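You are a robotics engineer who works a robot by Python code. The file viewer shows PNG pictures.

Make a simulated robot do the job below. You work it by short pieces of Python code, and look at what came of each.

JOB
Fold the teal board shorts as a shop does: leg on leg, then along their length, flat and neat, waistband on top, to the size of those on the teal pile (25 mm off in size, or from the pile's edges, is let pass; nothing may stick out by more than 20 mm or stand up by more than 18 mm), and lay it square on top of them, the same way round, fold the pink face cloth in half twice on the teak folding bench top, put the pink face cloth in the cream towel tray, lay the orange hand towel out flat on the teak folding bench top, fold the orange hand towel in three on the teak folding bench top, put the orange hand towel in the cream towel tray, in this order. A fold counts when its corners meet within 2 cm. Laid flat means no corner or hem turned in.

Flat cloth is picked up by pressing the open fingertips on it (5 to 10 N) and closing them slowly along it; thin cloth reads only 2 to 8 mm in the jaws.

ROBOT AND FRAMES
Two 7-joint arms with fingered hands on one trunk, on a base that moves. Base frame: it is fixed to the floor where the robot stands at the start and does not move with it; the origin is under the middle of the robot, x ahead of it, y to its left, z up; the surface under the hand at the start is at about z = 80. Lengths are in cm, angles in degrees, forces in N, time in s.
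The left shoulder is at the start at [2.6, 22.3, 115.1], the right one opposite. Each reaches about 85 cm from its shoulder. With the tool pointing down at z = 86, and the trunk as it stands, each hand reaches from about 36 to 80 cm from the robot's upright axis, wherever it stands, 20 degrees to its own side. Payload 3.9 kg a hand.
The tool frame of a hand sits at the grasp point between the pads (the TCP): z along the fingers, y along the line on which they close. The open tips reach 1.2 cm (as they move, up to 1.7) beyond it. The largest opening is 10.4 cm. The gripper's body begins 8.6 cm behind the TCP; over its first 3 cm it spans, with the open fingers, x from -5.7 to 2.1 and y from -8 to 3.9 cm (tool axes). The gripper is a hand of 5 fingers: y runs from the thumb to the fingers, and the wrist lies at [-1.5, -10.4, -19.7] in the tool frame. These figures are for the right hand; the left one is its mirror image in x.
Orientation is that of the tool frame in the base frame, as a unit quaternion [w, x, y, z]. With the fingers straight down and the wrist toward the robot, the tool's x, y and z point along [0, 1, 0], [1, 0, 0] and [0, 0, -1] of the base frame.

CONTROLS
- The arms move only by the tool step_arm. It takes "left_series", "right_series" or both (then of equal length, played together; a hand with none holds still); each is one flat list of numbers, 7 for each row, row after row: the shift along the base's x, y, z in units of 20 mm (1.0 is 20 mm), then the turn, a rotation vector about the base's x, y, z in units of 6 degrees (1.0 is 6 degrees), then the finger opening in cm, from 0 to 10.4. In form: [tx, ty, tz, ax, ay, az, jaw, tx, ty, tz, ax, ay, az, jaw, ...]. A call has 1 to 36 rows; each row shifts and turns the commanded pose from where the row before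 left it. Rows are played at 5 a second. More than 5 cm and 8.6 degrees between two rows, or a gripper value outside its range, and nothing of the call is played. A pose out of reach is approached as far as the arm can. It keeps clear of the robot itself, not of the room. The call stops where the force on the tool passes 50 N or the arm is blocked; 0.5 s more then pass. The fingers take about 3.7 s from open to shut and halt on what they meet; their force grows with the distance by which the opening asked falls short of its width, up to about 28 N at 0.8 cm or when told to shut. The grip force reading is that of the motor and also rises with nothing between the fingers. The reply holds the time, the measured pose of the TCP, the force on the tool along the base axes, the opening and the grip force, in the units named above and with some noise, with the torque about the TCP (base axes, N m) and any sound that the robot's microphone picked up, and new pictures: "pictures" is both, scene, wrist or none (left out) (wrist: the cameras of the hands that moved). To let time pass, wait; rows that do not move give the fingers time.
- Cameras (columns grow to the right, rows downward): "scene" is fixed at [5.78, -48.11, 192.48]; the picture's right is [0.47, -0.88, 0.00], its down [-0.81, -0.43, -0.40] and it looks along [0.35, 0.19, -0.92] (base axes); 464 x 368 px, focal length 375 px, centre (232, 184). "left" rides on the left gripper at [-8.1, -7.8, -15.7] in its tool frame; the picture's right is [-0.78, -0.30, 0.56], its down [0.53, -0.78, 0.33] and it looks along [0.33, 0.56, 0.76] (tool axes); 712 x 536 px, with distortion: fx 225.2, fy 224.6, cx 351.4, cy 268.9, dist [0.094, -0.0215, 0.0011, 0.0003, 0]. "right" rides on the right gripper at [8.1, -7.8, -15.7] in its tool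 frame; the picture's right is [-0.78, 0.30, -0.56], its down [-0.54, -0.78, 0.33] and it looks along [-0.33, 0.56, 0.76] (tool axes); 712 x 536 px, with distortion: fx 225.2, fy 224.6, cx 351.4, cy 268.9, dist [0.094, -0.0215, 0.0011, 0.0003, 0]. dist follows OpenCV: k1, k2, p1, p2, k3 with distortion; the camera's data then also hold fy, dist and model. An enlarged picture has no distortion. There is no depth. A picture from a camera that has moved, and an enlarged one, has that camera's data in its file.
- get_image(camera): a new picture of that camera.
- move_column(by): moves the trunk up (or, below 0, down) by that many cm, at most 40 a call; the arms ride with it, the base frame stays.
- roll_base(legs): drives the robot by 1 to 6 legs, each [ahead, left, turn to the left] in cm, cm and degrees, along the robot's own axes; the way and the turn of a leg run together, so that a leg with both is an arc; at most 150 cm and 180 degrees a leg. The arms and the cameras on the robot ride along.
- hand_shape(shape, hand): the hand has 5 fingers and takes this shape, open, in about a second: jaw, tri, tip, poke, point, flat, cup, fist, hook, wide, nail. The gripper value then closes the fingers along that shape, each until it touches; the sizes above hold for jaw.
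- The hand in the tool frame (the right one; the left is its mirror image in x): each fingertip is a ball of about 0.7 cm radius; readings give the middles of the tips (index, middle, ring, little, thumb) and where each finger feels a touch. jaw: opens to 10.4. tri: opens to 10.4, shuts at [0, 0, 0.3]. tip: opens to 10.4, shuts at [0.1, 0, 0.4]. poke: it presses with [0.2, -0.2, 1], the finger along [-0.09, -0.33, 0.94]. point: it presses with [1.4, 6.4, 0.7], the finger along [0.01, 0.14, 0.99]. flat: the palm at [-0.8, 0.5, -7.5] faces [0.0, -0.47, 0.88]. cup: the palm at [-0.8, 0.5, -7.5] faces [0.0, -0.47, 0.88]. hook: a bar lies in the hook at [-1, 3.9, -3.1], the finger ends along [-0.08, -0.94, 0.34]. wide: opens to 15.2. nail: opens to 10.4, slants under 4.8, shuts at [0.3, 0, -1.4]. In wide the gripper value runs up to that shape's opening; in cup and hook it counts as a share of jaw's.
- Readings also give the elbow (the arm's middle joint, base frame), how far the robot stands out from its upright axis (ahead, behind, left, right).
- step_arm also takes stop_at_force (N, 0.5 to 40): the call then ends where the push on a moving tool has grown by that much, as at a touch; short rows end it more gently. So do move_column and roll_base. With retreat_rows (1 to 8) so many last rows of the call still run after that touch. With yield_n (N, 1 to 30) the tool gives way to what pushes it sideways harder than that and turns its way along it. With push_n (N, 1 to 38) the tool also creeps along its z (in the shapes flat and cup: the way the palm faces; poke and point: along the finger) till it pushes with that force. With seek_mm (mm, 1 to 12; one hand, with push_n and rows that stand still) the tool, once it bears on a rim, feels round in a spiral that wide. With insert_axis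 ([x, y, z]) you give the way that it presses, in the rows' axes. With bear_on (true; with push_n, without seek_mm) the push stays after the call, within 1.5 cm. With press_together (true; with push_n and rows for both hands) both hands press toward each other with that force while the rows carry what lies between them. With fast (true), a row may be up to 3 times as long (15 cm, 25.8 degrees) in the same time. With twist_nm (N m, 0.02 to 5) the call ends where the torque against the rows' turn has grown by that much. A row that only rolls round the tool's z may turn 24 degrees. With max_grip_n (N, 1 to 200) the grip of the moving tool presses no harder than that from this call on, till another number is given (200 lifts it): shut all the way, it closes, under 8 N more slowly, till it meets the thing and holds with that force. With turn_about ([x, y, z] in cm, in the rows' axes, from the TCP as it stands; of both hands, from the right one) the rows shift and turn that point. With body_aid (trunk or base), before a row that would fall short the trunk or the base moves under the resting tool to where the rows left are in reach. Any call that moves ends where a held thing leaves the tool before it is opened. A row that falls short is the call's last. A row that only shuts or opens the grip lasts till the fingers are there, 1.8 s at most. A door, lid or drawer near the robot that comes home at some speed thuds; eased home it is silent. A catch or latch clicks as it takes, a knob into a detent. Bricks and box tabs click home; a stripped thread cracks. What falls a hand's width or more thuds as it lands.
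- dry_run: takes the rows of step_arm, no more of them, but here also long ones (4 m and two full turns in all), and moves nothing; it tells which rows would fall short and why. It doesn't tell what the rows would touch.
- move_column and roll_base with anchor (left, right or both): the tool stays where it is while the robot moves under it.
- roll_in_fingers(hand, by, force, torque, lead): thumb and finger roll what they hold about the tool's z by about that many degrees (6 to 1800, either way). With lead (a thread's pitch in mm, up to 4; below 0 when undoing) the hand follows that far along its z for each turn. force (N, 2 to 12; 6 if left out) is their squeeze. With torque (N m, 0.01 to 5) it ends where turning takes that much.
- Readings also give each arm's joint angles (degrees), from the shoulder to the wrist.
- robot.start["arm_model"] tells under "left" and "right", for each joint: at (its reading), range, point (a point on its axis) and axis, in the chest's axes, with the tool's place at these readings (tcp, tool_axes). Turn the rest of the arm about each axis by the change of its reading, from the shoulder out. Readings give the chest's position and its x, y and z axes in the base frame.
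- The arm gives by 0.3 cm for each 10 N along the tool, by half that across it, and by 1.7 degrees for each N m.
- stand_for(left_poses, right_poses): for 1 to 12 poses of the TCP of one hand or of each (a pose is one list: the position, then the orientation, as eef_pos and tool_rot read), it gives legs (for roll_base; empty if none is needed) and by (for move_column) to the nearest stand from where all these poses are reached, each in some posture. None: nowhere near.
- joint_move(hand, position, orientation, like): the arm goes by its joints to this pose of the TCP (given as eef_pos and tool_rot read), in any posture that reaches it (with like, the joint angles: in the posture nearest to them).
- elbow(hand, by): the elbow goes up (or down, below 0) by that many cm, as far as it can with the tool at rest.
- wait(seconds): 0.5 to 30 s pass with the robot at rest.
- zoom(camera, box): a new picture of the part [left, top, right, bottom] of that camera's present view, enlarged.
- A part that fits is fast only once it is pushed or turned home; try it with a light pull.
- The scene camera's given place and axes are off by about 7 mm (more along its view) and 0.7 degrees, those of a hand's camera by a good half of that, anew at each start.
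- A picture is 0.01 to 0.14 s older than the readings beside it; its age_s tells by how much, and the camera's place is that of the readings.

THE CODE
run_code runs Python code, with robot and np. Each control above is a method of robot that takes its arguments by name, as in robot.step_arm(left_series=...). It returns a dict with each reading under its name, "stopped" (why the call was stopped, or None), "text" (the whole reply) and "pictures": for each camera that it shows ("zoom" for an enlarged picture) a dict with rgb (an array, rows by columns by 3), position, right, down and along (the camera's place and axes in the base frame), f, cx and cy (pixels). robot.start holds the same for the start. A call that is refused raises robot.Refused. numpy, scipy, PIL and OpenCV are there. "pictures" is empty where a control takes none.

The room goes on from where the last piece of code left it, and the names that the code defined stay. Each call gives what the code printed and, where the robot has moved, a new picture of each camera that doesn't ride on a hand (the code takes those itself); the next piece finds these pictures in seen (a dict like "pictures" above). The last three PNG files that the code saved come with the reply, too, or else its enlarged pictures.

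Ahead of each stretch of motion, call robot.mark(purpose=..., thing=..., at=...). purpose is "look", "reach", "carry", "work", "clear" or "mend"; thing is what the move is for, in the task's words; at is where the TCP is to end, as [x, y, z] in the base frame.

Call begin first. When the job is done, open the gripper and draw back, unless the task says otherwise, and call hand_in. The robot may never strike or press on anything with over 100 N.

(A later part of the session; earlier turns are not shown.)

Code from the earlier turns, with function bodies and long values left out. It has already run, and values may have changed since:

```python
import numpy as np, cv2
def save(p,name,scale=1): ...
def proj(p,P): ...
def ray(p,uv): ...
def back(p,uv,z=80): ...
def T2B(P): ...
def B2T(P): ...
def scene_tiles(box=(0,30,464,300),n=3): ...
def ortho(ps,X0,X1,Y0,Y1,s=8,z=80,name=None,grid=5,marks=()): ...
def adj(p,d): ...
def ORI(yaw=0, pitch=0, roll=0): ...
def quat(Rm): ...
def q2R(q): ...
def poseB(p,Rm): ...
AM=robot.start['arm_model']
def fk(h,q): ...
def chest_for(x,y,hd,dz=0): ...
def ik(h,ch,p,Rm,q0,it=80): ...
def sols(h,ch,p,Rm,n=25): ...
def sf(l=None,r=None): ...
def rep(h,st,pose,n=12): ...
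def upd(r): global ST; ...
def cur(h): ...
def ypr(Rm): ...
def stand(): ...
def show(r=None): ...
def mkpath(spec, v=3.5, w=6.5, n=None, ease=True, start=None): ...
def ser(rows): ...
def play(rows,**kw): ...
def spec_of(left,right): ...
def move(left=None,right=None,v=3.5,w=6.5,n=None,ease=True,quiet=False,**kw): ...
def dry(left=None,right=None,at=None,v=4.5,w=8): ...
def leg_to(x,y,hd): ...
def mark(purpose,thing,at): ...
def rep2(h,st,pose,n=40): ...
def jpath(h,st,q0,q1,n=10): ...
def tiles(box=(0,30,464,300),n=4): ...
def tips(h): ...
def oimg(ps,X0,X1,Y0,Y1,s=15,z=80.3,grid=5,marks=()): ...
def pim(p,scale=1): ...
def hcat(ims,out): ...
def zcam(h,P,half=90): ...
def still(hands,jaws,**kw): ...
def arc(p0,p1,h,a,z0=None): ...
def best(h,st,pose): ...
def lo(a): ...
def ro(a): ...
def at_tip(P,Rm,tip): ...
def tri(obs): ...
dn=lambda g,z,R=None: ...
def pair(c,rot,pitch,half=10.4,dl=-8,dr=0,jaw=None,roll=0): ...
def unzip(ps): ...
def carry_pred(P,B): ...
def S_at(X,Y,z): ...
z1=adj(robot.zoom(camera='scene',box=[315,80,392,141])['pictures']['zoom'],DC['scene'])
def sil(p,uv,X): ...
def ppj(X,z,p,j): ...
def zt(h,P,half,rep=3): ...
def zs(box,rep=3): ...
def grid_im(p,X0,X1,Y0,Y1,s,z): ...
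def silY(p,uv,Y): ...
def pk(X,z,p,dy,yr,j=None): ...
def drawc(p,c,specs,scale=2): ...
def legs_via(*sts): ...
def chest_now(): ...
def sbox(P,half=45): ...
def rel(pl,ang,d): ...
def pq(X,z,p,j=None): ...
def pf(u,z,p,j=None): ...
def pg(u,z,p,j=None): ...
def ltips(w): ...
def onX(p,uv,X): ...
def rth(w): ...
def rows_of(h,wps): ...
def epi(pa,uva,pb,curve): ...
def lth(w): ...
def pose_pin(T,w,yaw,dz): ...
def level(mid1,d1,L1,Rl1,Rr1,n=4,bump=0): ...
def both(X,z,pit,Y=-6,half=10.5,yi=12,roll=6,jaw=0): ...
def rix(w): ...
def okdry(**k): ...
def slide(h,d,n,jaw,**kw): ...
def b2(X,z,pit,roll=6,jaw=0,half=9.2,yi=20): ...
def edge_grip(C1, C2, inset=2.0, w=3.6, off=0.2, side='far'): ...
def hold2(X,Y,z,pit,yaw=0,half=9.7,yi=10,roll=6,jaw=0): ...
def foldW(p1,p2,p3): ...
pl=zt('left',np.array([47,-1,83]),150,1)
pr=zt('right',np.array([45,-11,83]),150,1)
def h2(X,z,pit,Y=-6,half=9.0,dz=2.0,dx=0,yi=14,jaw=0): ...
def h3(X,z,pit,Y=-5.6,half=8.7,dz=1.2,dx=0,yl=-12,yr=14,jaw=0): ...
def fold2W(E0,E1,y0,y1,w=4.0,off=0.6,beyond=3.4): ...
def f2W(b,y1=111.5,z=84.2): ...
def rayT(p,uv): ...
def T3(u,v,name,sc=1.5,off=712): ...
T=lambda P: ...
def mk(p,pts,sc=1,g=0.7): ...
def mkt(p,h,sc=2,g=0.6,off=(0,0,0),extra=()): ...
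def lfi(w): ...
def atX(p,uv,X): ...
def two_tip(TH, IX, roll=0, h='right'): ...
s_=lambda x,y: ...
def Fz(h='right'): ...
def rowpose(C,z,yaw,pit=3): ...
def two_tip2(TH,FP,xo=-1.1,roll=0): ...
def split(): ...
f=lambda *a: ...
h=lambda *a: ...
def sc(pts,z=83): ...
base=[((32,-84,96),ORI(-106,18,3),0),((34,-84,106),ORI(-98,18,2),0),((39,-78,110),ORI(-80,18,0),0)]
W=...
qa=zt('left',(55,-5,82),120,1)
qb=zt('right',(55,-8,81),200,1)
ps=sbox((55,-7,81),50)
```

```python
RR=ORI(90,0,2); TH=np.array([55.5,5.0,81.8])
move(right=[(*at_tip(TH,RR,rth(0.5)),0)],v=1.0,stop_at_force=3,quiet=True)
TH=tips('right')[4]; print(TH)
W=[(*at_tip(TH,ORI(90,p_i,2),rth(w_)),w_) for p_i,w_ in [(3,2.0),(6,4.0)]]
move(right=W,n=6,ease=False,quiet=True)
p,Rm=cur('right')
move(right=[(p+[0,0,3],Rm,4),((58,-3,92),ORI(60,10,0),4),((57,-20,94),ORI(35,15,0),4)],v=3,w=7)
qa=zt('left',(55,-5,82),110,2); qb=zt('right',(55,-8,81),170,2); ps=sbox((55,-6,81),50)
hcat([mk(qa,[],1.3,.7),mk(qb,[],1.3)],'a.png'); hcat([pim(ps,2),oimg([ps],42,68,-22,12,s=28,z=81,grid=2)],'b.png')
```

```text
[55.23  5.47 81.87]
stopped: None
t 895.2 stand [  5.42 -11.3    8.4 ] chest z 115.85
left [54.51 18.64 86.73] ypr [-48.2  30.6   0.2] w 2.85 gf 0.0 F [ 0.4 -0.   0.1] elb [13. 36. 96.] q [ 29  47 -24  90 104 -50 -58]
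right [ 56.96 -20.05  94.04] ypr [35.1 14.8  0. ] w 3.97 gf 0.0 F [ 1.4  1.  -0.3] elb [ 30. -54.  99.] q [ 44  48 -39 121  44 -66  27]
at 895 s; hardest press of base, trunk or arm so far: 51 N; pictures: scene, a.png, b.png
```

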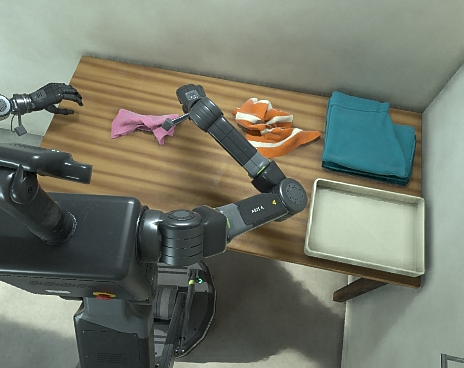

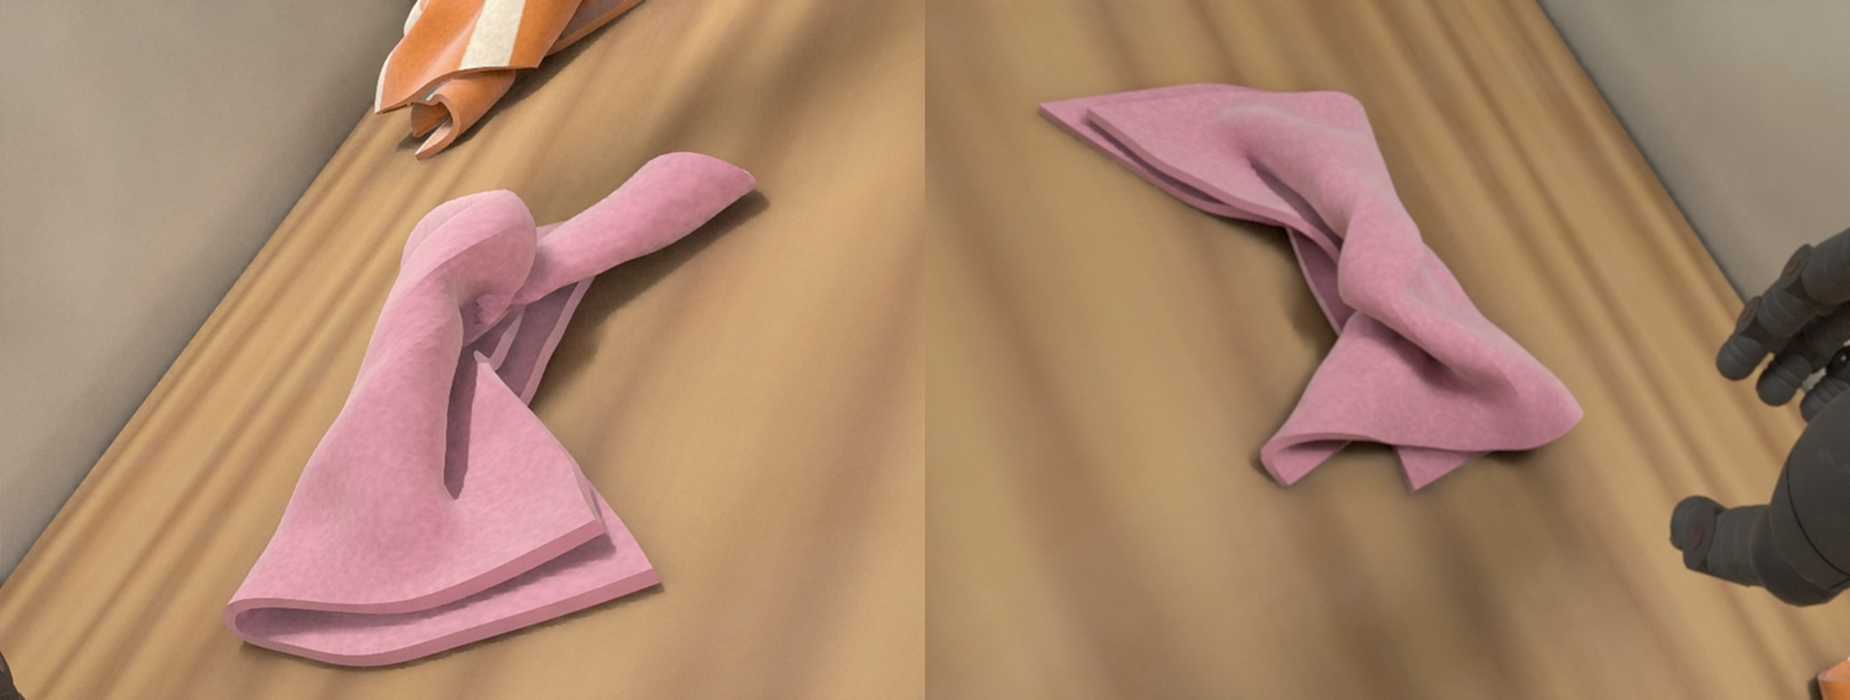

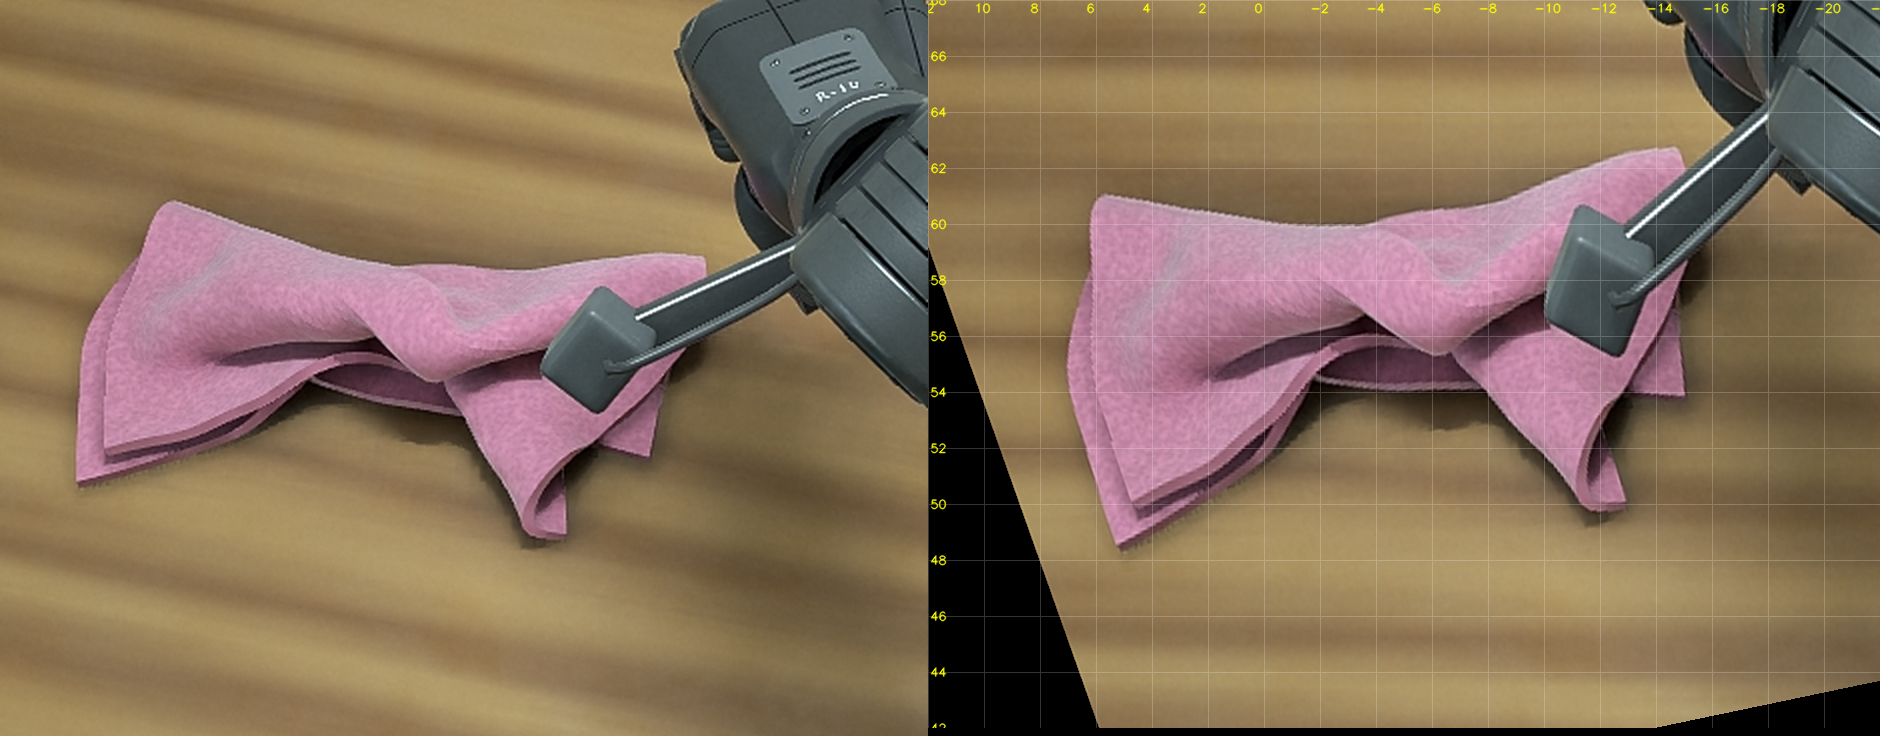

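```python
f=lambda *a: np.array(a)/1.3; fb=lambda x,y: np.array([x-925,y])/1.3; g=lambda *a: np.array(a)/2
print('BR top',tri([(qa,f(595,519)),(qb,fb(1089,107)),(ps,g(105,447))]))
print('AR top',tri([(qa,f(656,570)),(qb,fb(1041,103)),(ps,g(77,481))]))
print('AL',tri([(qb,fb(1415,488)),(ps,g(651,456))]),'BL',tri([(qb,fb(1285,484)),(ps,g(566,535))]))
q3=zt('left',(50.5,4,81),40,4); q4=zt('right',(52,-12.5,81.5),60,4); hcat([mk(q3,[],1.3,.7),mk(q4,[],1.3,.7)],'a.png')
```

```text
BR top (array([49.84,  4.44, 81.64]), [12.7, 8.4, 0.3])
AR top (array([48.73,  5.44, 80.71]), [15.9, 10.3, 0.6])
AL (array([ 56.22, -13.62,  76.59]), [3.3, 2.5]) BL (array([ 50.79, -12.22,  79.61]), [5.4, 3.6])
at 895 s; hardest press of base, trunk or arm so far: 51 N; pictures: a.png
```

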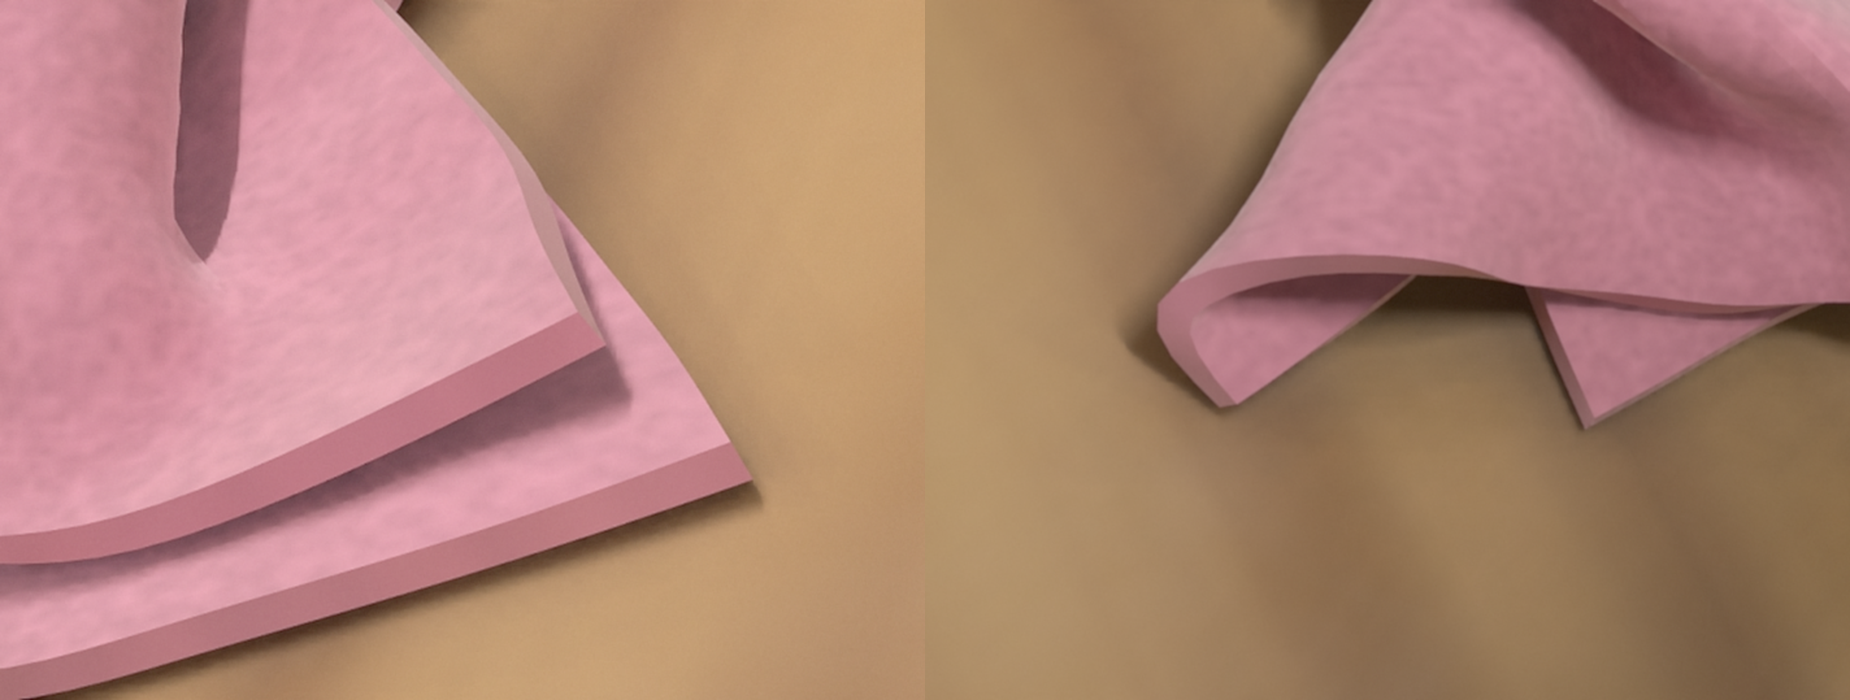

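```python
d_=np.array([0.93,-0.36,0]); tip=np.array([49.75,4.7,0])
FG=tip+3.2*d_+[0,0,82.4]; RG=ORI(-21,14,3); wj=3.0
g=at_tip(FG,RG,lfi(wj)); print(g[0],g[0]+RG@rth(wj))
Rr=[((54,-8,91),ORI(5,14,2),wj),(g[0]+[0,0,2.5],RG,wj)]
L=[((50,25,91),ORI(-25,18,-18),4),((44,30,96),ORI(10,5,-42),4)]
ok=okdry(left=L,right=Rr) and okdry(right=Rr+[(*g,wj),((55,0,100),ORI(-10,25,0),0),((58,-8,113),ORI(10,35,0),0)])
if ok:
    mark('mend','pink face cloth',g[0])
    move(left=L,right=Rr,w=6.5,quiet=True); move(right=[(*g,wj)],v=0.9,stop_at_force=2.5)
    print(tips('right').round(2))
    q2=zt('right',(50.5,4.4,81.5),70,2); mk(q2,[],1.6,.7).save('a.png')
```

```text
[50.64  4.33 82.23] [48.64  5.11 81.4 ]
stopped: None
t 900.5 stand [  5.42 -11.3    8.4 ] chest z 115.74
left [44.1  30.06 95.99] ypr [ 10.    5.  -42.1] w 3.78 gf 0.0 F [-0.1 -0.1  0.3] elb [  2.  44. 119.] q [  4  98 -20 108 146 -23 -12]
right [50.65  4.27 82.22] ypr [-21.   14.2   3. ] w 3.04 gf 0.0 F [ 0.8  0.6 -0.1] elb [ 36. -23.  96.] q [  55   -8  -81   83    0 -111  101]
[[52.95  4.06 82.4 ]
 [52.35  2.44 82.26]
 [51.72  0.92 82.64]
 [51.12 -0.59 83.73]
 [48.7   5.02 81.35]]
at 900 s; hardest press of base, trunk or arm so far: 51 N; pictures: scene, a.png
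```

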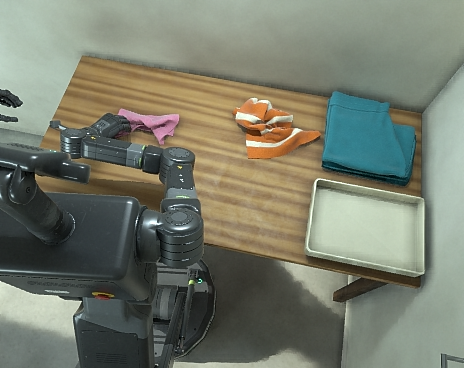

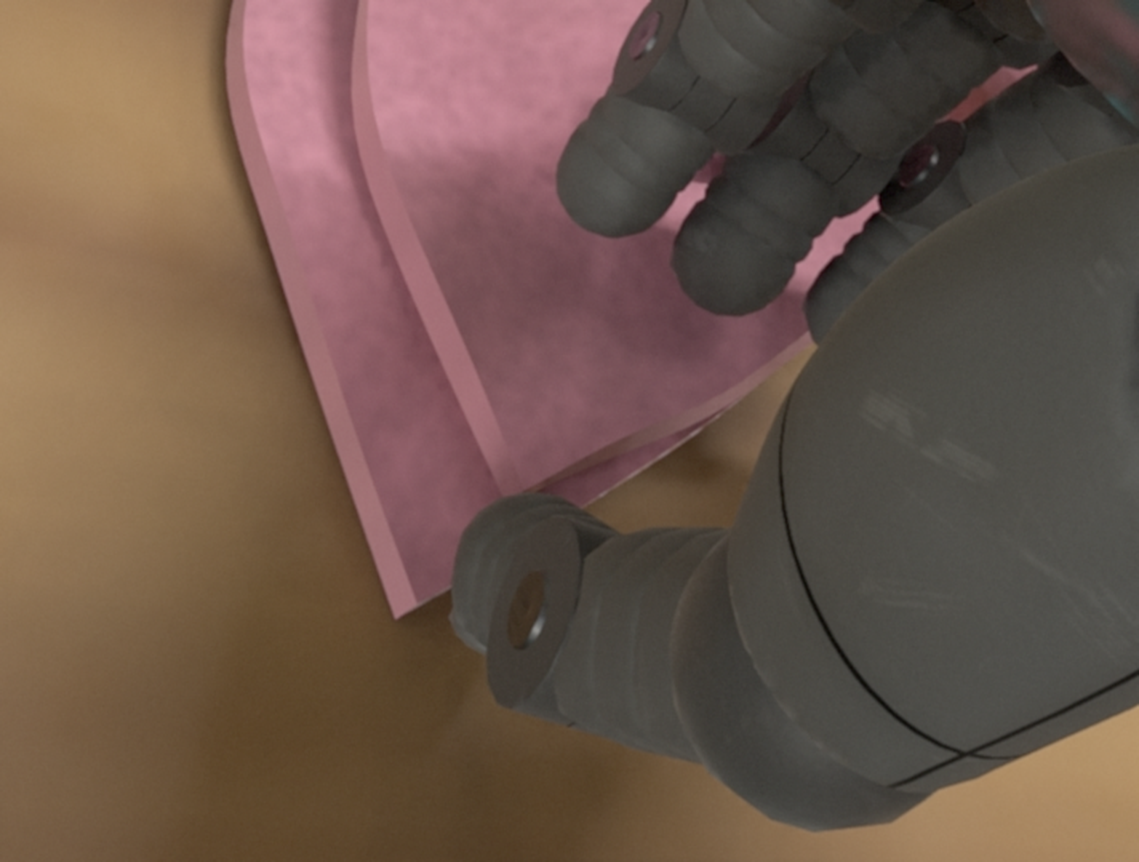

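```python
t=tips('right'); FG=t[0]*0.65+t[1]*0.35+[0,0,-0.1]
W=[(*at_tip(FG,ORI(-21,p_i,3),lfi(w_)),j_) for p_i,w_,j_ in [(15,2.5,2.5),(16,2.0,2.0),(14,1.4,1.4),(12,0.8,0.8),(12,0.4,0)]]
move(right=W,n=9,ease=False,max_grip_n=11,quiet=True); still(['right'],[0,0])
q1=zt('right',(52,4,82),70,1)
p,Rm=cur('right'); move(right=[(p+[0.3,-0.3,3.5],Rm,0)],v=1.0)
q2=zt('right',(52,4,84),90,2); hcat([mk(q1,[],1.3,.7),mk(q2,[],1.3,.7)],'a.png')
```

```text
stopped: None
t 905.3 stand [  5.42 -11.3    8.4 ] chest z 115.76
left [44.11 30.07 95.98] ypr [ 10.    5.  -42.1] w 3.78 gf 0.1 F [-0.1 -0.2  0.6] elb [  2.  44. 119.] q [  4  98 -20 108 146 -23 -12]
right [52.15  3.52 85.92] ypr [-21.   12.1   3. ] w 0.7 gf 11.1 F [ 1.1  0.7 -0.1] elb [ 40. -24. 103.] q [  71   -4  -89   86   22 -110  111]
at 905 s; hardest press of base, trunk or arm so far: 51 N; pictures: scene, a.png
```

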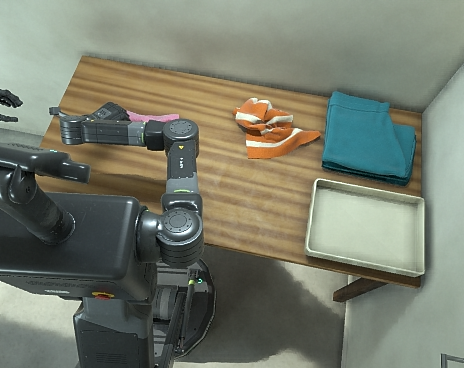

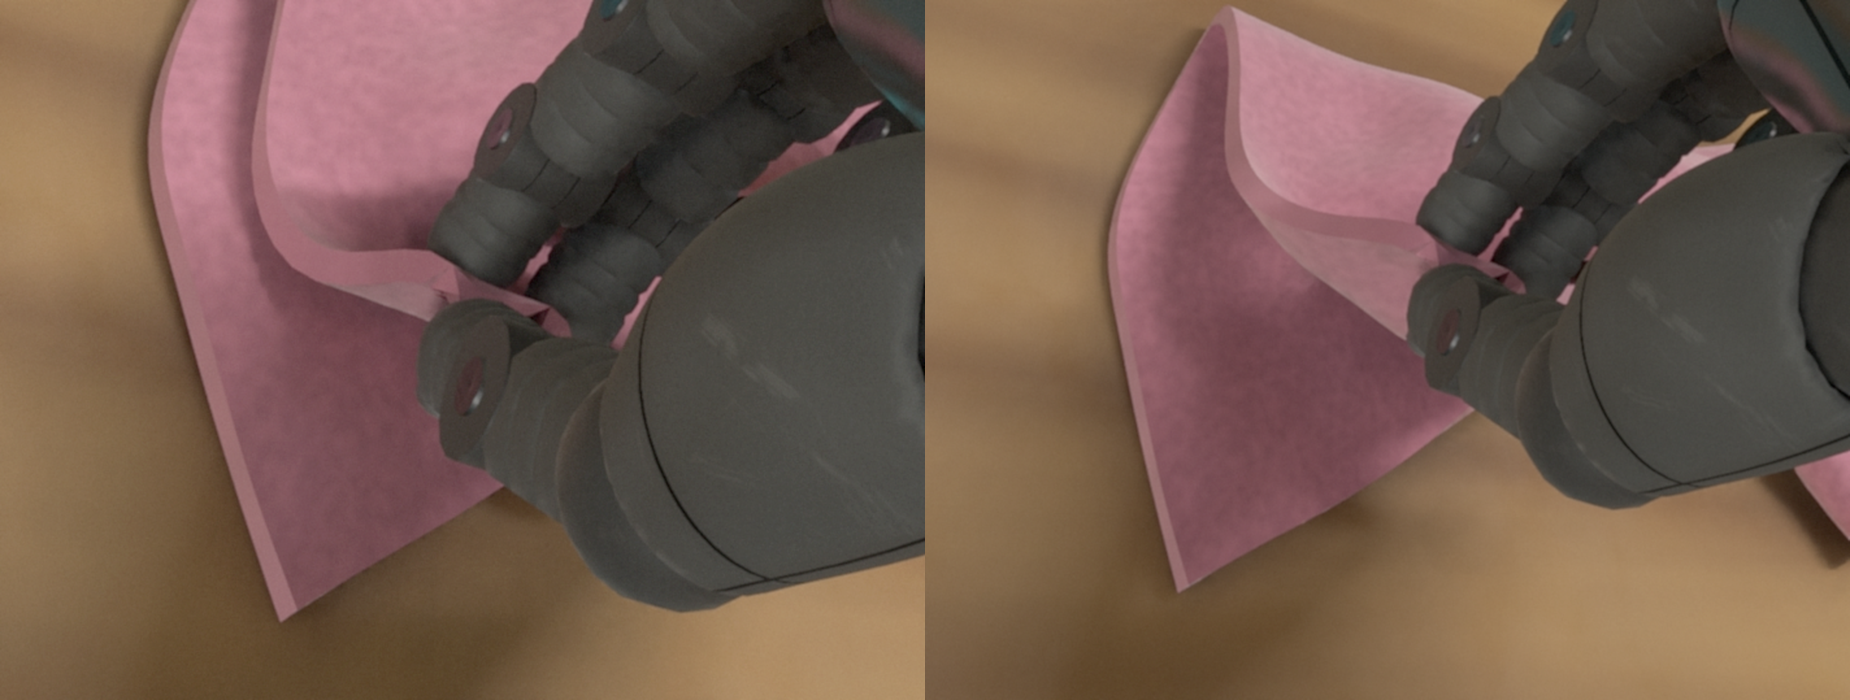

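```python
p,Rm=cur('right'); q2=zt('right',p,35,4); q3=zt('left',p,60,3); ps=sbox(p,39)
hcat([mk(q2,[],1.3,.6),mk(q3,[],1.3,.6)],'a.png'); print(tips('right').round(2))
```

```text
[[53.3   3.67 85.84]
 [52.79  2.09 85.68]
 [51.75  0.67 85.93]
 [51.01 -0.74 87.  ]
 [51.73  3.81 85.78]]
at 905 s; hardest press of base, trunk or arm so far: 51 N; pictures: a.png
```

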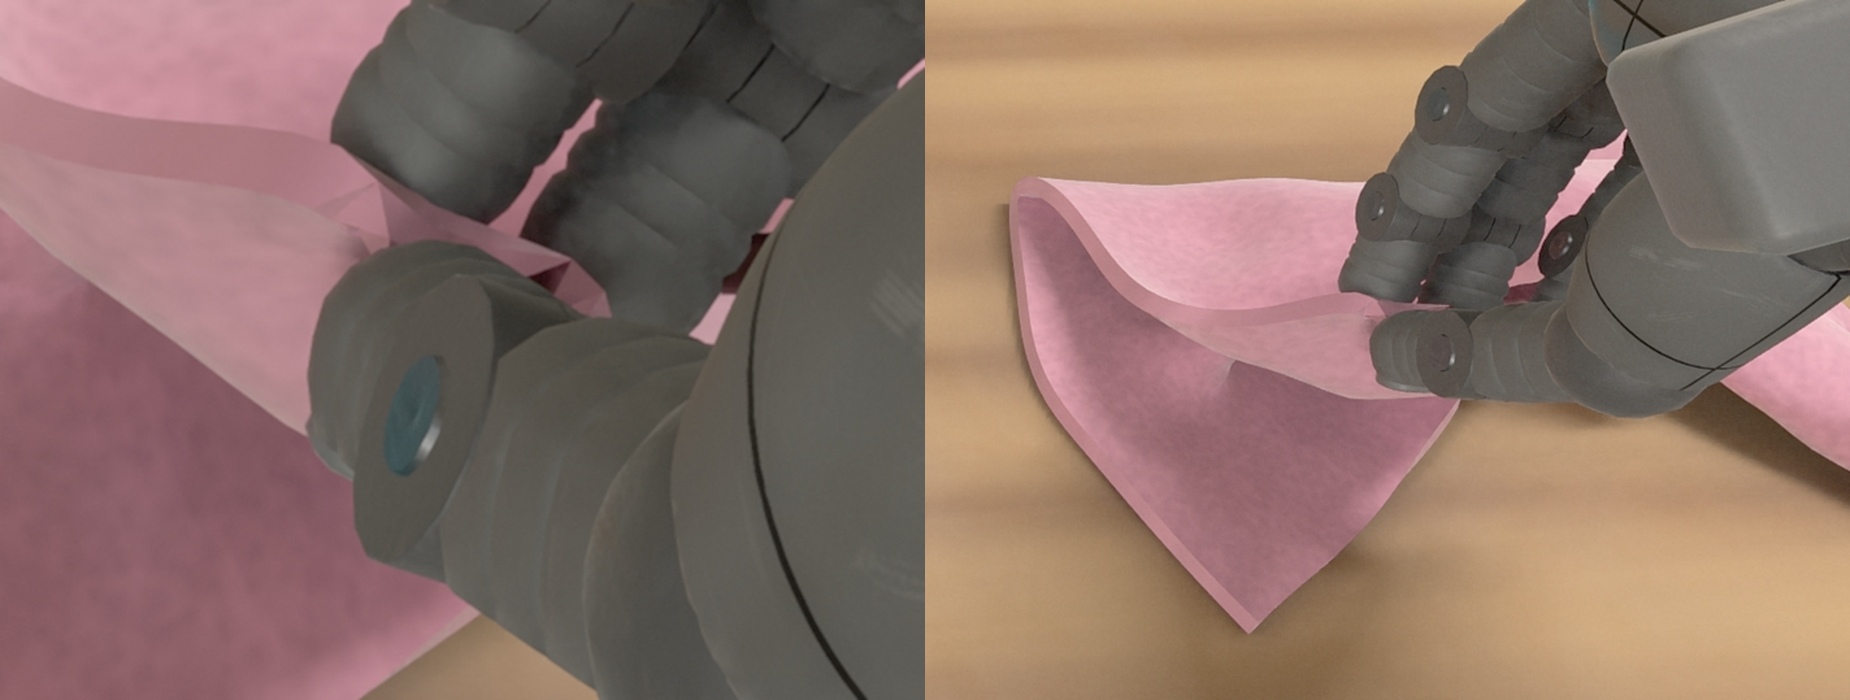

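```python
W=[((55,1,96),ORI(-12,20,2),0),((57,-3,105),ORI(0,28,2),0),((57,-5,111),ORI(5,32,2),0)]
if okdry(right=W):
    mark('mend','pink face cloth',W[-1][0])
    move(right=W,v=2.5,w=5)
    qa=zt('left',(55,-3,95),140,2); qb=zt('right',(57,-5,97),200,1); ps=sbox((56,-4,95),55)
    hcat([mk(qa,[((57,-5,z),'cyan') for z in (110,105,100,95,90,85,80)],1.3,.7),pim(ps,2)],'a.png'); mk(qb,[],1.3,.7).save('b.png')
```

```text
stopped: None
t 908.3 stand [  5.42 -11.3    8.4 ] chest z 115.92
left [44.12 30.05 95.99] ypr [ 10.    5.  -42.1] w 3.78 gf 0.1 F [-0.1 -0.1  0.5] elb [  2.  44. 119.] q [  4  98 -20 107 146 -23 -12]
right [ 56.91  -5.   111.11] ypr [ 4.8 31.7  2.1] w 0.64 gf 11.1 F [ 1.2  0.9 -0.3] elb [ 44. -38. 117.] q [  94   21  -79  117   27 -101   86]
at 909 s; hardest press of base, trunk or arm so far: 51 N; pictures: scene, a.png, b.png
```

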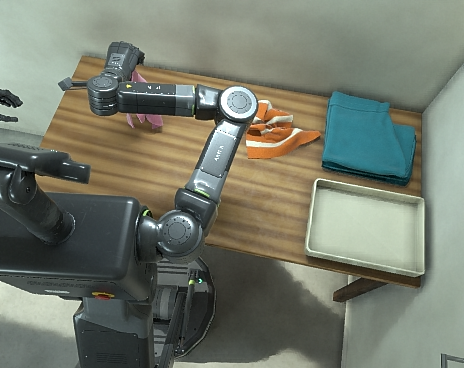

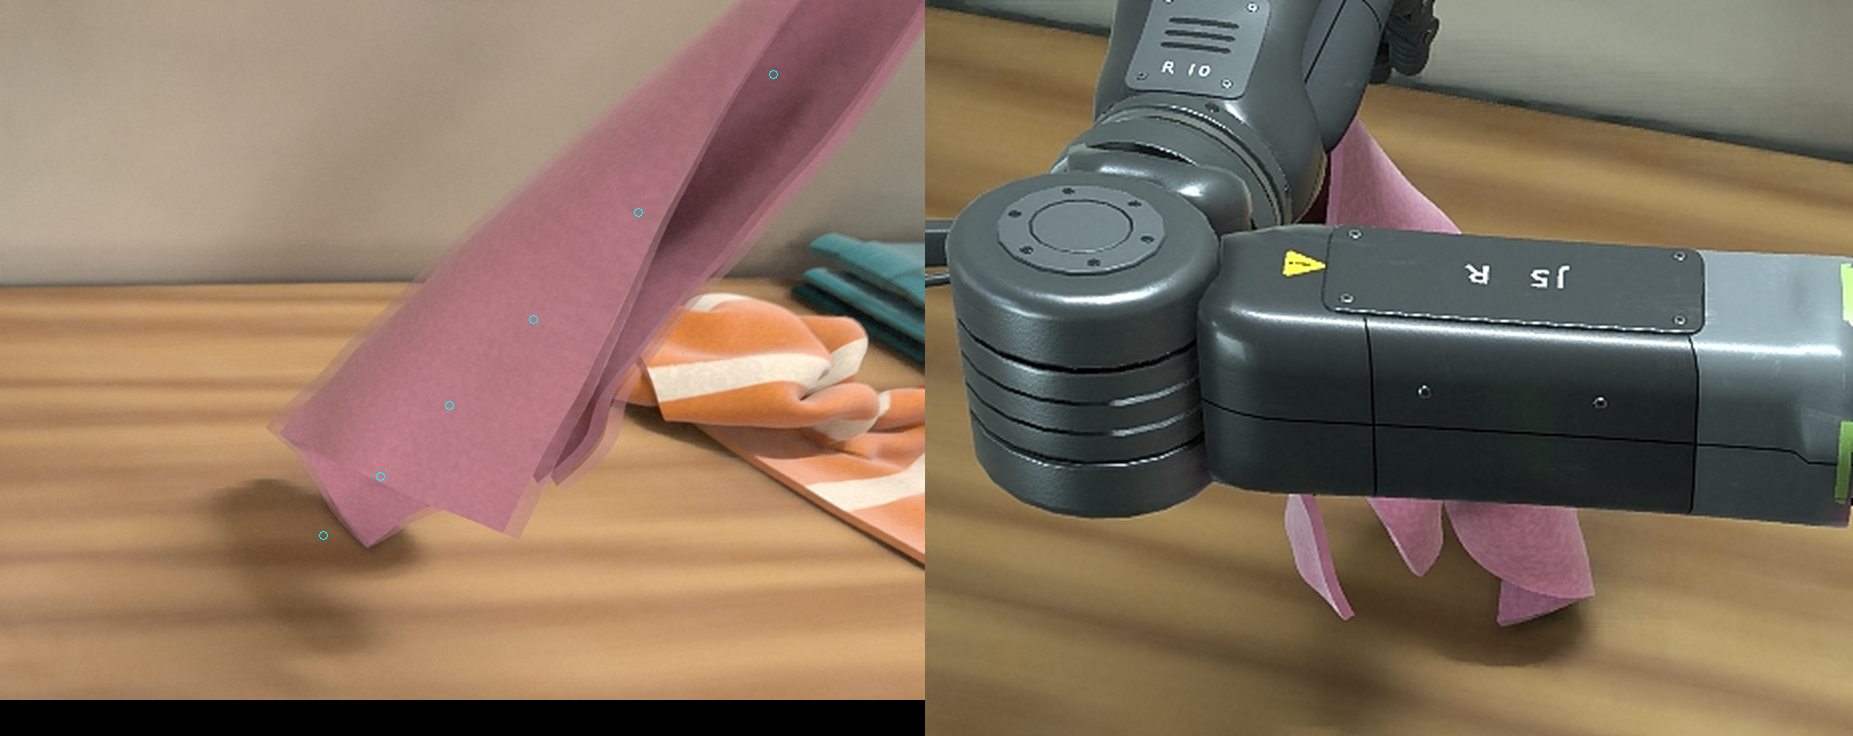

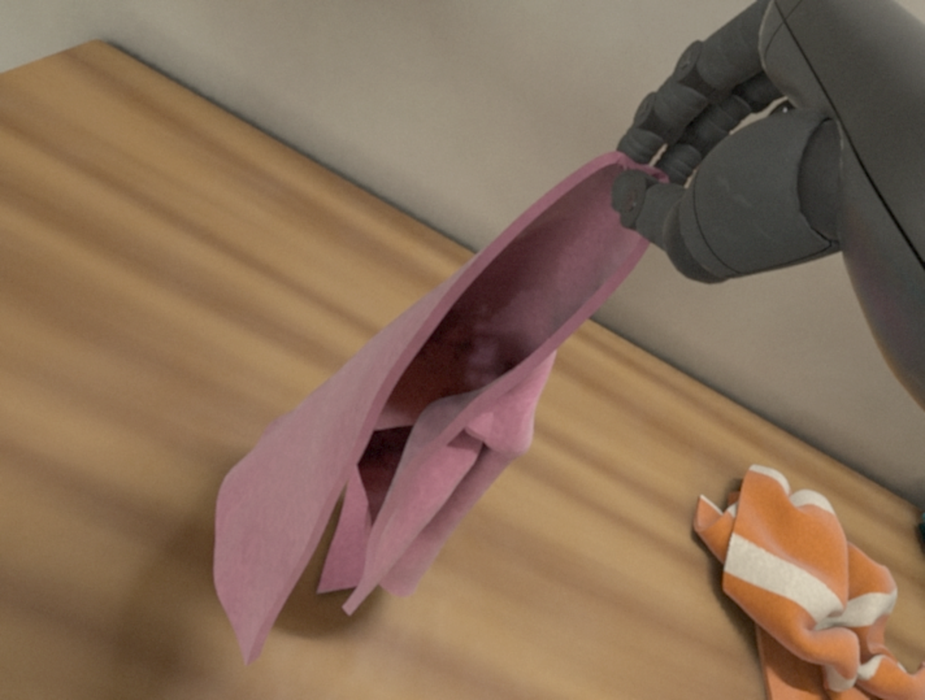

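```python
upd(robot.wait(seconds=1.5))
qa=zt('left',(53,-3,90),110,1); qb=zt('right',(54,-4,92),130,1); ps=sbox((55,-5,88),45)
hcat([mk(qa,[],1.3,.7),mk(qb,[],1.3,.7)],'a.png'); hcat([pim(ps,2)],'b.png')
```

```text
at 914 s; hardest press of base, trunk or arm so far: 51 N; pictures: scene, a.png, b.png
```

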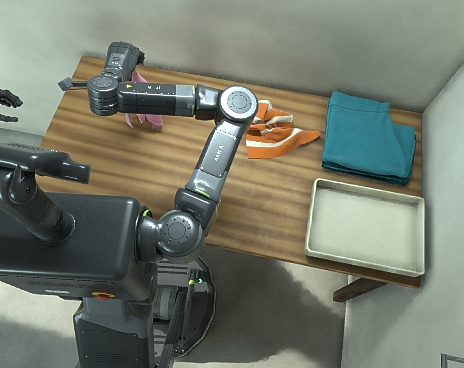

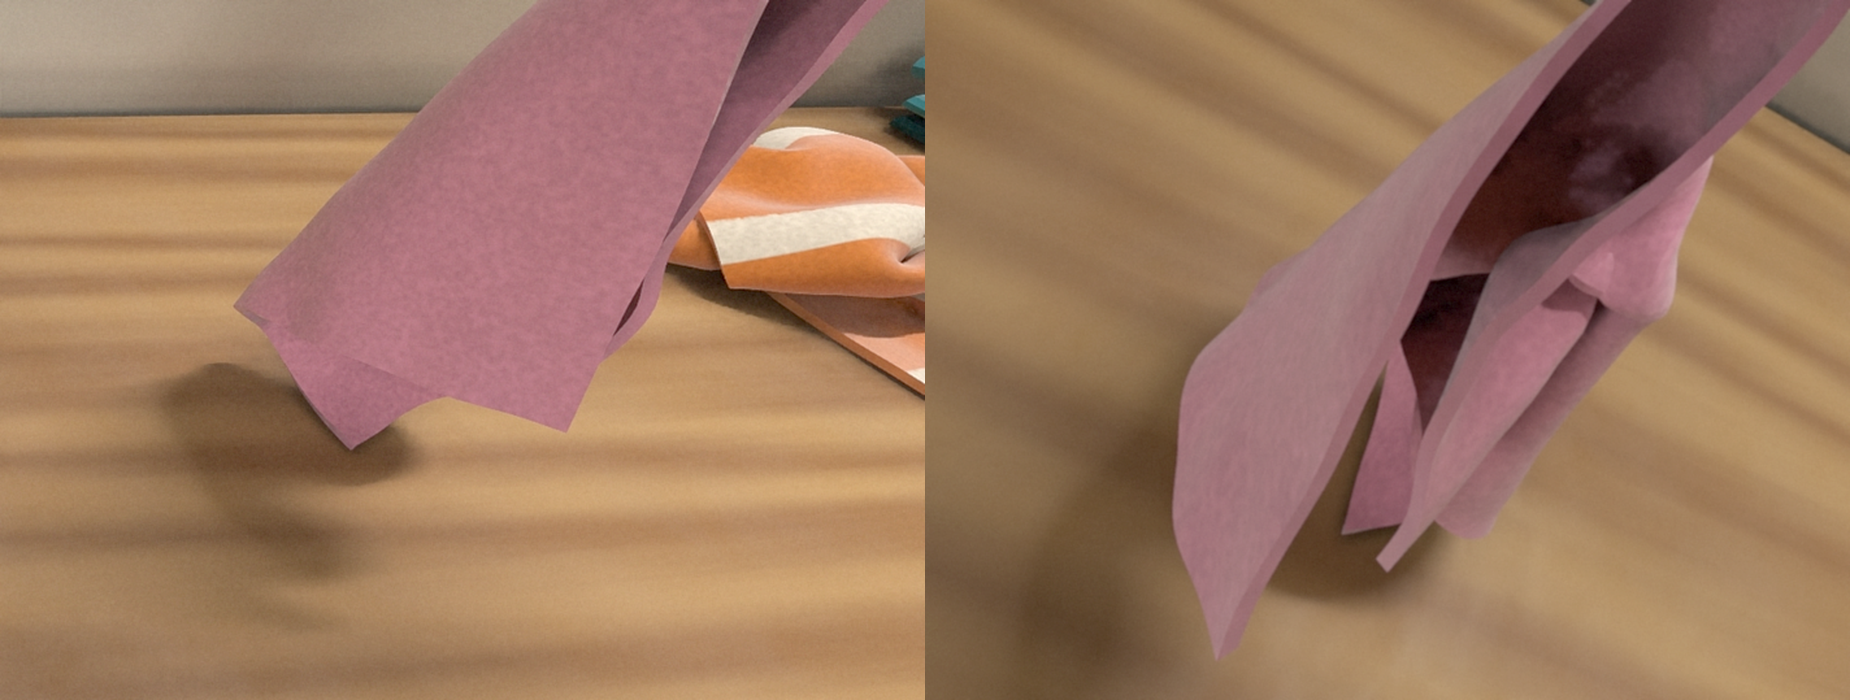

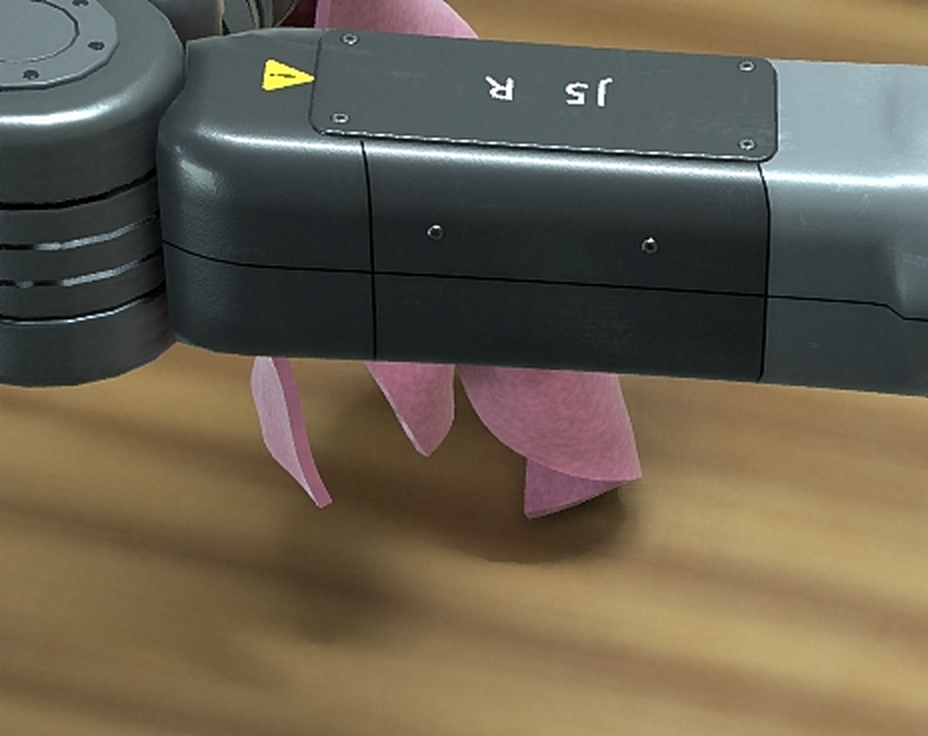

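```python
f=lambda *a: np.array(a)/1.3; fb=lambda x,y: np.array([x-925,y])/1.3; g=lambda *a: np.array(a)/2
print('AR',tri([(qa,f(567,431)),(qb,fb(1218,659)),(ps,g(319,507))]), tri([(qa,f(567,431)),(qb,fb(1218,659))]))
cR=np.array([fb(*a) for a in [(1218,659),(1270,540),(1330,410),(1400,290),(1450,190),(1520,100),(1590,10)]])
for uv in [(600,360),(640,285),(690,175),(735,70)]: print('R',epi(qa,f(*uv),qb,cR))
cA=np.array([fb(*a) for a in [(1218,659),(1195,590),(1174,520),(1178,440),(1185,375),(1205,345)]])
for uv in [(510,416),(450,398),(380,373),(300,337)]: print('A',epi(qa,f(*uv),qb,cA))
print('BL',tri([(qb,fb(1384,568)),(ps,g(428,455))]))
```

```text
AR (array([49.69, -3.76, 89.31]), [2.7, 4.8, 2.9]) (array([49.69, -3.63, 89.51]), [0.6, 1.1])
R (array([50.49, -3.08, 92.13]), [0.5, 0.8], array([257., 435.]))
R (array([51.15, -2.59, 94.72]), [0.4, 0.8], array([287., 368.]))
R (array([52.33, -2.13, 97.91]), [0.3, 0.3], array([340., 267.]))
R (array([ 53.41,  -1.79, 100.58]), [0.6, 0.7], array([388., 179.]))
A (array([50.62, -2.56, 89.19]), [0.4, 0.8], array([210., 459.]))
A (array([51.7 , -1.24, 89.  ]), [0.2, 0.2], array([192., 403.]))
A (array([53.39, -0.21, 88.44]), [0.4, 0.8], array([195., 338.]))
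A (array([55.95,  0.61, 87.58]), [2.3, 3.8], array([215., 265.]))
BL (array([52.22, -6.51, 89.03]), [1.6, 0.7])
at 914 s; hardest press of base, trunk or arm so far: 51 N; pictures: none, as the robot has not moved
```

```python
Rr=[((61,-6,113),ORI(-12,31,2),0),((66,-7,114),ORI(-30,30,2),0)]
L=[((47,17,97),ORI(45,0,-58),4.5),((52,2,96),ORI(78,-3,-68),4.5)]
print(okdry(left=L,right=Rr), okdry(left=L+[((62.5,-1.3,94),ORI(88,-3,-70),4.5)],right=Rr+[Rr[-1]]))
```

```text
rows 10 left hand would fall short: row 6, 7, 8, 9, 10 (row 6: joint 2, 5 at its end (1 is at the shoulder); short by 0.7 cm and 2.0 degrees; another posture of the arm reaches the last pose; with body_aid the robot looks for a place from which the rows are in reach)

rows 13 left hand would fall short: row 6, 7, 8, 9, 10, 11, 12, 13 (row 6: joint 2, 5 at its end (1 is at the shoulder); short by 0.4 cm and 1.0 degrees; another posture of the arm reaches the last pose; with body_aid the robot looks for a place from which the rows are in reach)

False False
at 914 s; hardest press of base, trunk or arm so far: 51 N; pictures: scene
```

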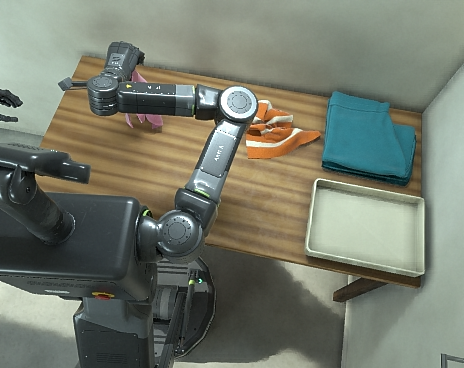

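```python
print(AM['left']['range'])
def allik(h,pose,st=None,n=60,seed=0):
    st=stand() if st is None else st
    ch=chest_for(*st); rg=np.array(AM[h]['range']); rs=np.random.RandomState(seed); out=[]
    for i in range(n):
        q0=rg[:,0]+(rg[:,1]-rg[:,0])*(0.15+0.7*rs.rand(7))
        q,e,pts=ik(h,ch,*pose,q0,it=60)
        if e<.1: out.append((round(float(np.minimum(q-rg[:,0],rg[:,1]-q).min())),np.round(q).astype(int).tolist(),np.round(pts[3]).tolist()))
    return sorted(out,reverse=True)
for o in allik('left',(np.array([62.5,-1.3,94]),ORI(88,-3,-70)))[:14]: print(o)
```

```text
[[-66.0, 170.0], [-23.0, 147.0], [-147.0, 147.0], [2.0, 144.0], [-164.0, 164.0], [-115.0, 115.0], [-172.0, 172.0]]
(19, [37, -4, -52, 92, 134, 95, -35], [25.0, 10.0, 89.0])
(17, [34, -6, -48, 92, 130, 92, -37], [24.0, 9.0, 88.0])
(15, [32, -8, -45, 93, -53, -89, 140], [23.0, 8.0, 87.0])
(14, [45, 2, -61, 92, 144, 101, -27], [28.0, 14.0, 91.0])
(14, [31, -9, -44, 92, 126, 88, -41], [22.0, 7.0, 87.0])
(12, [48, 3, -65, 92, 147, 103, -24], [28.0, 15.0, 92.0])
(12, [47, 3, -64, 93, -34, -103, 155], [28.0, 14.0, 92.0])
(10, [50, 4, -67, 92, -29, -105, 158], [29.0, 15.0, 93.0])
(9, [53, 5, -71, 92, -25, -106, 162], [30.0, 16.0, 95.0])
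(7, [88, 4, -112, 92, 22, -108, -159], [37.0, 17.0, 111.0])
(7, [25, -16, -35, 92, -63, -79, 134], [19.0, 3.0, 87.0])
(6, [85, 5, -108, 92, 17, -109, -163], [37.0, 17.0, 110.0])
(4, [80, 7, -102, 92, 11, -110, -168], [36.0, 18.0, 107.0])
(3, [86, 5, -110, 92, -161, 108, 19], [37.0, 17.0, 110.0])
at 914 s; hardest press of base, trunk or arm so far: 51 N; pictures: none, as the robot has not moved
```

```python
for y_,Y in ((-30,-7),(-42,-12),(-50,-16),(-42,-7)):
    o=[a for a in allik('right',(np.array([66,Y,114]),ORI(y_,25,2)),n=25) if a[1][5]<0][:2]; print('R',y_,Y,o)
for y_,Y in ((80,-2),(68,-6),(60,-9),(68,-1)):
    o=[a for a in allik('left',(np.array([63,Y,94]),ORI(y_,-3,-64)),n=25) if a[1][5]<0][:2]; print('L',y_,Y,o)
```

```text
R -30 -7 [(4, [71, -18, -29, 78, -39, -111, 45], [39.0, -18.0, 105.0]), (3, [70, -20, -26, 78, -42, -110, 43], [38.0, -17.0, 105.0])]
R -42 -12 []
R -50 -16 []
R -42 -7 []
L 80 -2 [(20, [36, -3, -47, 97, -40, -90, 133], [24.0, 11.0, 88.0]), (18, [34, -5, -45, 97, -42, -88, 132], [23.0, 10.0, 88.0])]
L 68 -6 [(22, [37, -1, -49, 99, -32, -83, 130], [24.0, 12.0, 88.0]), (20, [34, -3, -47, 99, -34, -82, 128], [23.0, 11.0, 88.0])]
L 60 -9 [(24, [39, 1, -53, 99, -25, -79, 130], [25.0, 13.0, 89.0]), (19, [33, -4, -46, 99, -30, -76, 122], [23.0, 10.0, 88.0])]
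L 68 -1 [(27, [34, 4, -43, 104, -29, -80, 126], [23.0, 15.0, 87.0]), (26, [33, 3, -42, 104, -29, -80, 125], [22.0, 14.0, 87.0])]
at 914 s; hardest press of base, trunk or arm so far: 51 N; pictures: none, as the robot has not moved
```

```python
st=(*stand(),11)
for y_,Y,pit in ((-30,-10,10),(-42,-12,10),(-42,-12,25),(-50,-16,5)):
    o=[a for a in allik('right',(np.array([64,Y,114]),ORI(y_,pit,2)),st=st,n=25) if a[1][5]<0][:2]; print('R',y_,Y,pit,o)
for y_,Y in ((80,-4),(68,-6)):
    o=[a for a in allik('left',(np.array([61,Y,94]),ORI(y_,-3,-64)),st=st,n=25) if a[1][5]<0][:2]; print('L',y_,Y,o)
```

```text
R -30 -10 10 [(3, [56, -18, -20, 87, -39, -112, 42], [36.0, -18.0, 109.0]), (3, [56, -20, -18, 87, -41, -111, 40], [35.0, -17.0, 109.0])]
R -42 -12 10 []
R -42 -12 25 [(4, [53, -16, -29, 86, -53, -111, 51], [35.0, -19.0, 107.0]), (3, [54, -15, -30, 86, -51, -112, 52], [35.0, -20.0, 107.0])]
R -50 -16 5 []
L 80 -4 [(19, [33, 1, -60, 86, -40, -87, 153], [22.0, 13.0, 98.0]), (17, [24, -6, -47, 86, -51, -78, 145], [18.0, 9.0, 96.0])]
L 68 -6 [(24, [33, 6, -61, 91, -35, -77, 148], [22.0, 15.0, 98.0]), (23, [24, 0, -49, 91, -43, -70, 139], [18.0, 11.0, 96.0])]
at 914 s; hardest press of base, trunk or arm so far: 51 N; pictures: none, as the robot has not moved
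```

```python
print(cur('left')); print(cur('right')); print(stand())
import inspect
```

```text
(array([44.12, 30.05, 95.99]), array([[-0.07,  0.98,  0.18],
       [ 0.74,  0.17, -0.65],
       [-0.67,  0.09, -0.74]]))
(array([ 56.93,  -5.01, 111.09]), array([[-0.1 ,  0.85,  0.52],
       [ 0.99,  0.07,  0.08],
       [ 0.03,  0.53, -0.85]]))
[  5.42 -11.3    8.4 ]
at 914 s; hardest press of base, trunk or arm so far: 51 N; pictures: none, as the robot has not moved
```

```python
ps=robot.get_image('scene')['pictures']['scene']
pl=robot.get_image('left')['pictures']['left']
pr=robot.get_image('right')['pictures']['right']
z1=sbox(np.array([55,-6,95.]),60)
hcat([pim(ps,2),pim(z1,1)],'a.png')
hcat([mk(pl,[],1.3),mk(pr,[],1.3)],'b.png')
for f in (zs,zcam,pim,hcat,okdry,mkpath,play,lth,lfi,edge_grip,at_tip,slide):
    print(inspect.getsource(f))
```

```text
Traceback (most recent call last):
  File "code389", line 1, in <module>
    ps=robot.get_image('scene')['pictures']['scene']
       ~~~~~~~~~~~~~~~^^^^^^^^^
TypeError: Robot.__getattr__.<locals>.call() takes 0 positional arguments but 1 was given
at 914 s; hardest press of base, trunk or arm so far: 51 N; pictures: none, as the robot has not moved
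```

```python
def gi(c): return robot.get_image(camera=c)['pictures'][c]
ps=gi('scene'); pl=gi('left'); pr=gi('right')
z1=sbox(np.array([55,-6,95.]),60)
hcat([pim(ps,2),pim(z1,1)],'a.png')
hcat([mk(pl,[],1.3),mk(pr,[],1.3)],'b.png')
```

```text
at 914 s; hardest press of base, trunk or arm so far: 51 N; pictures: a.png, b.png
```

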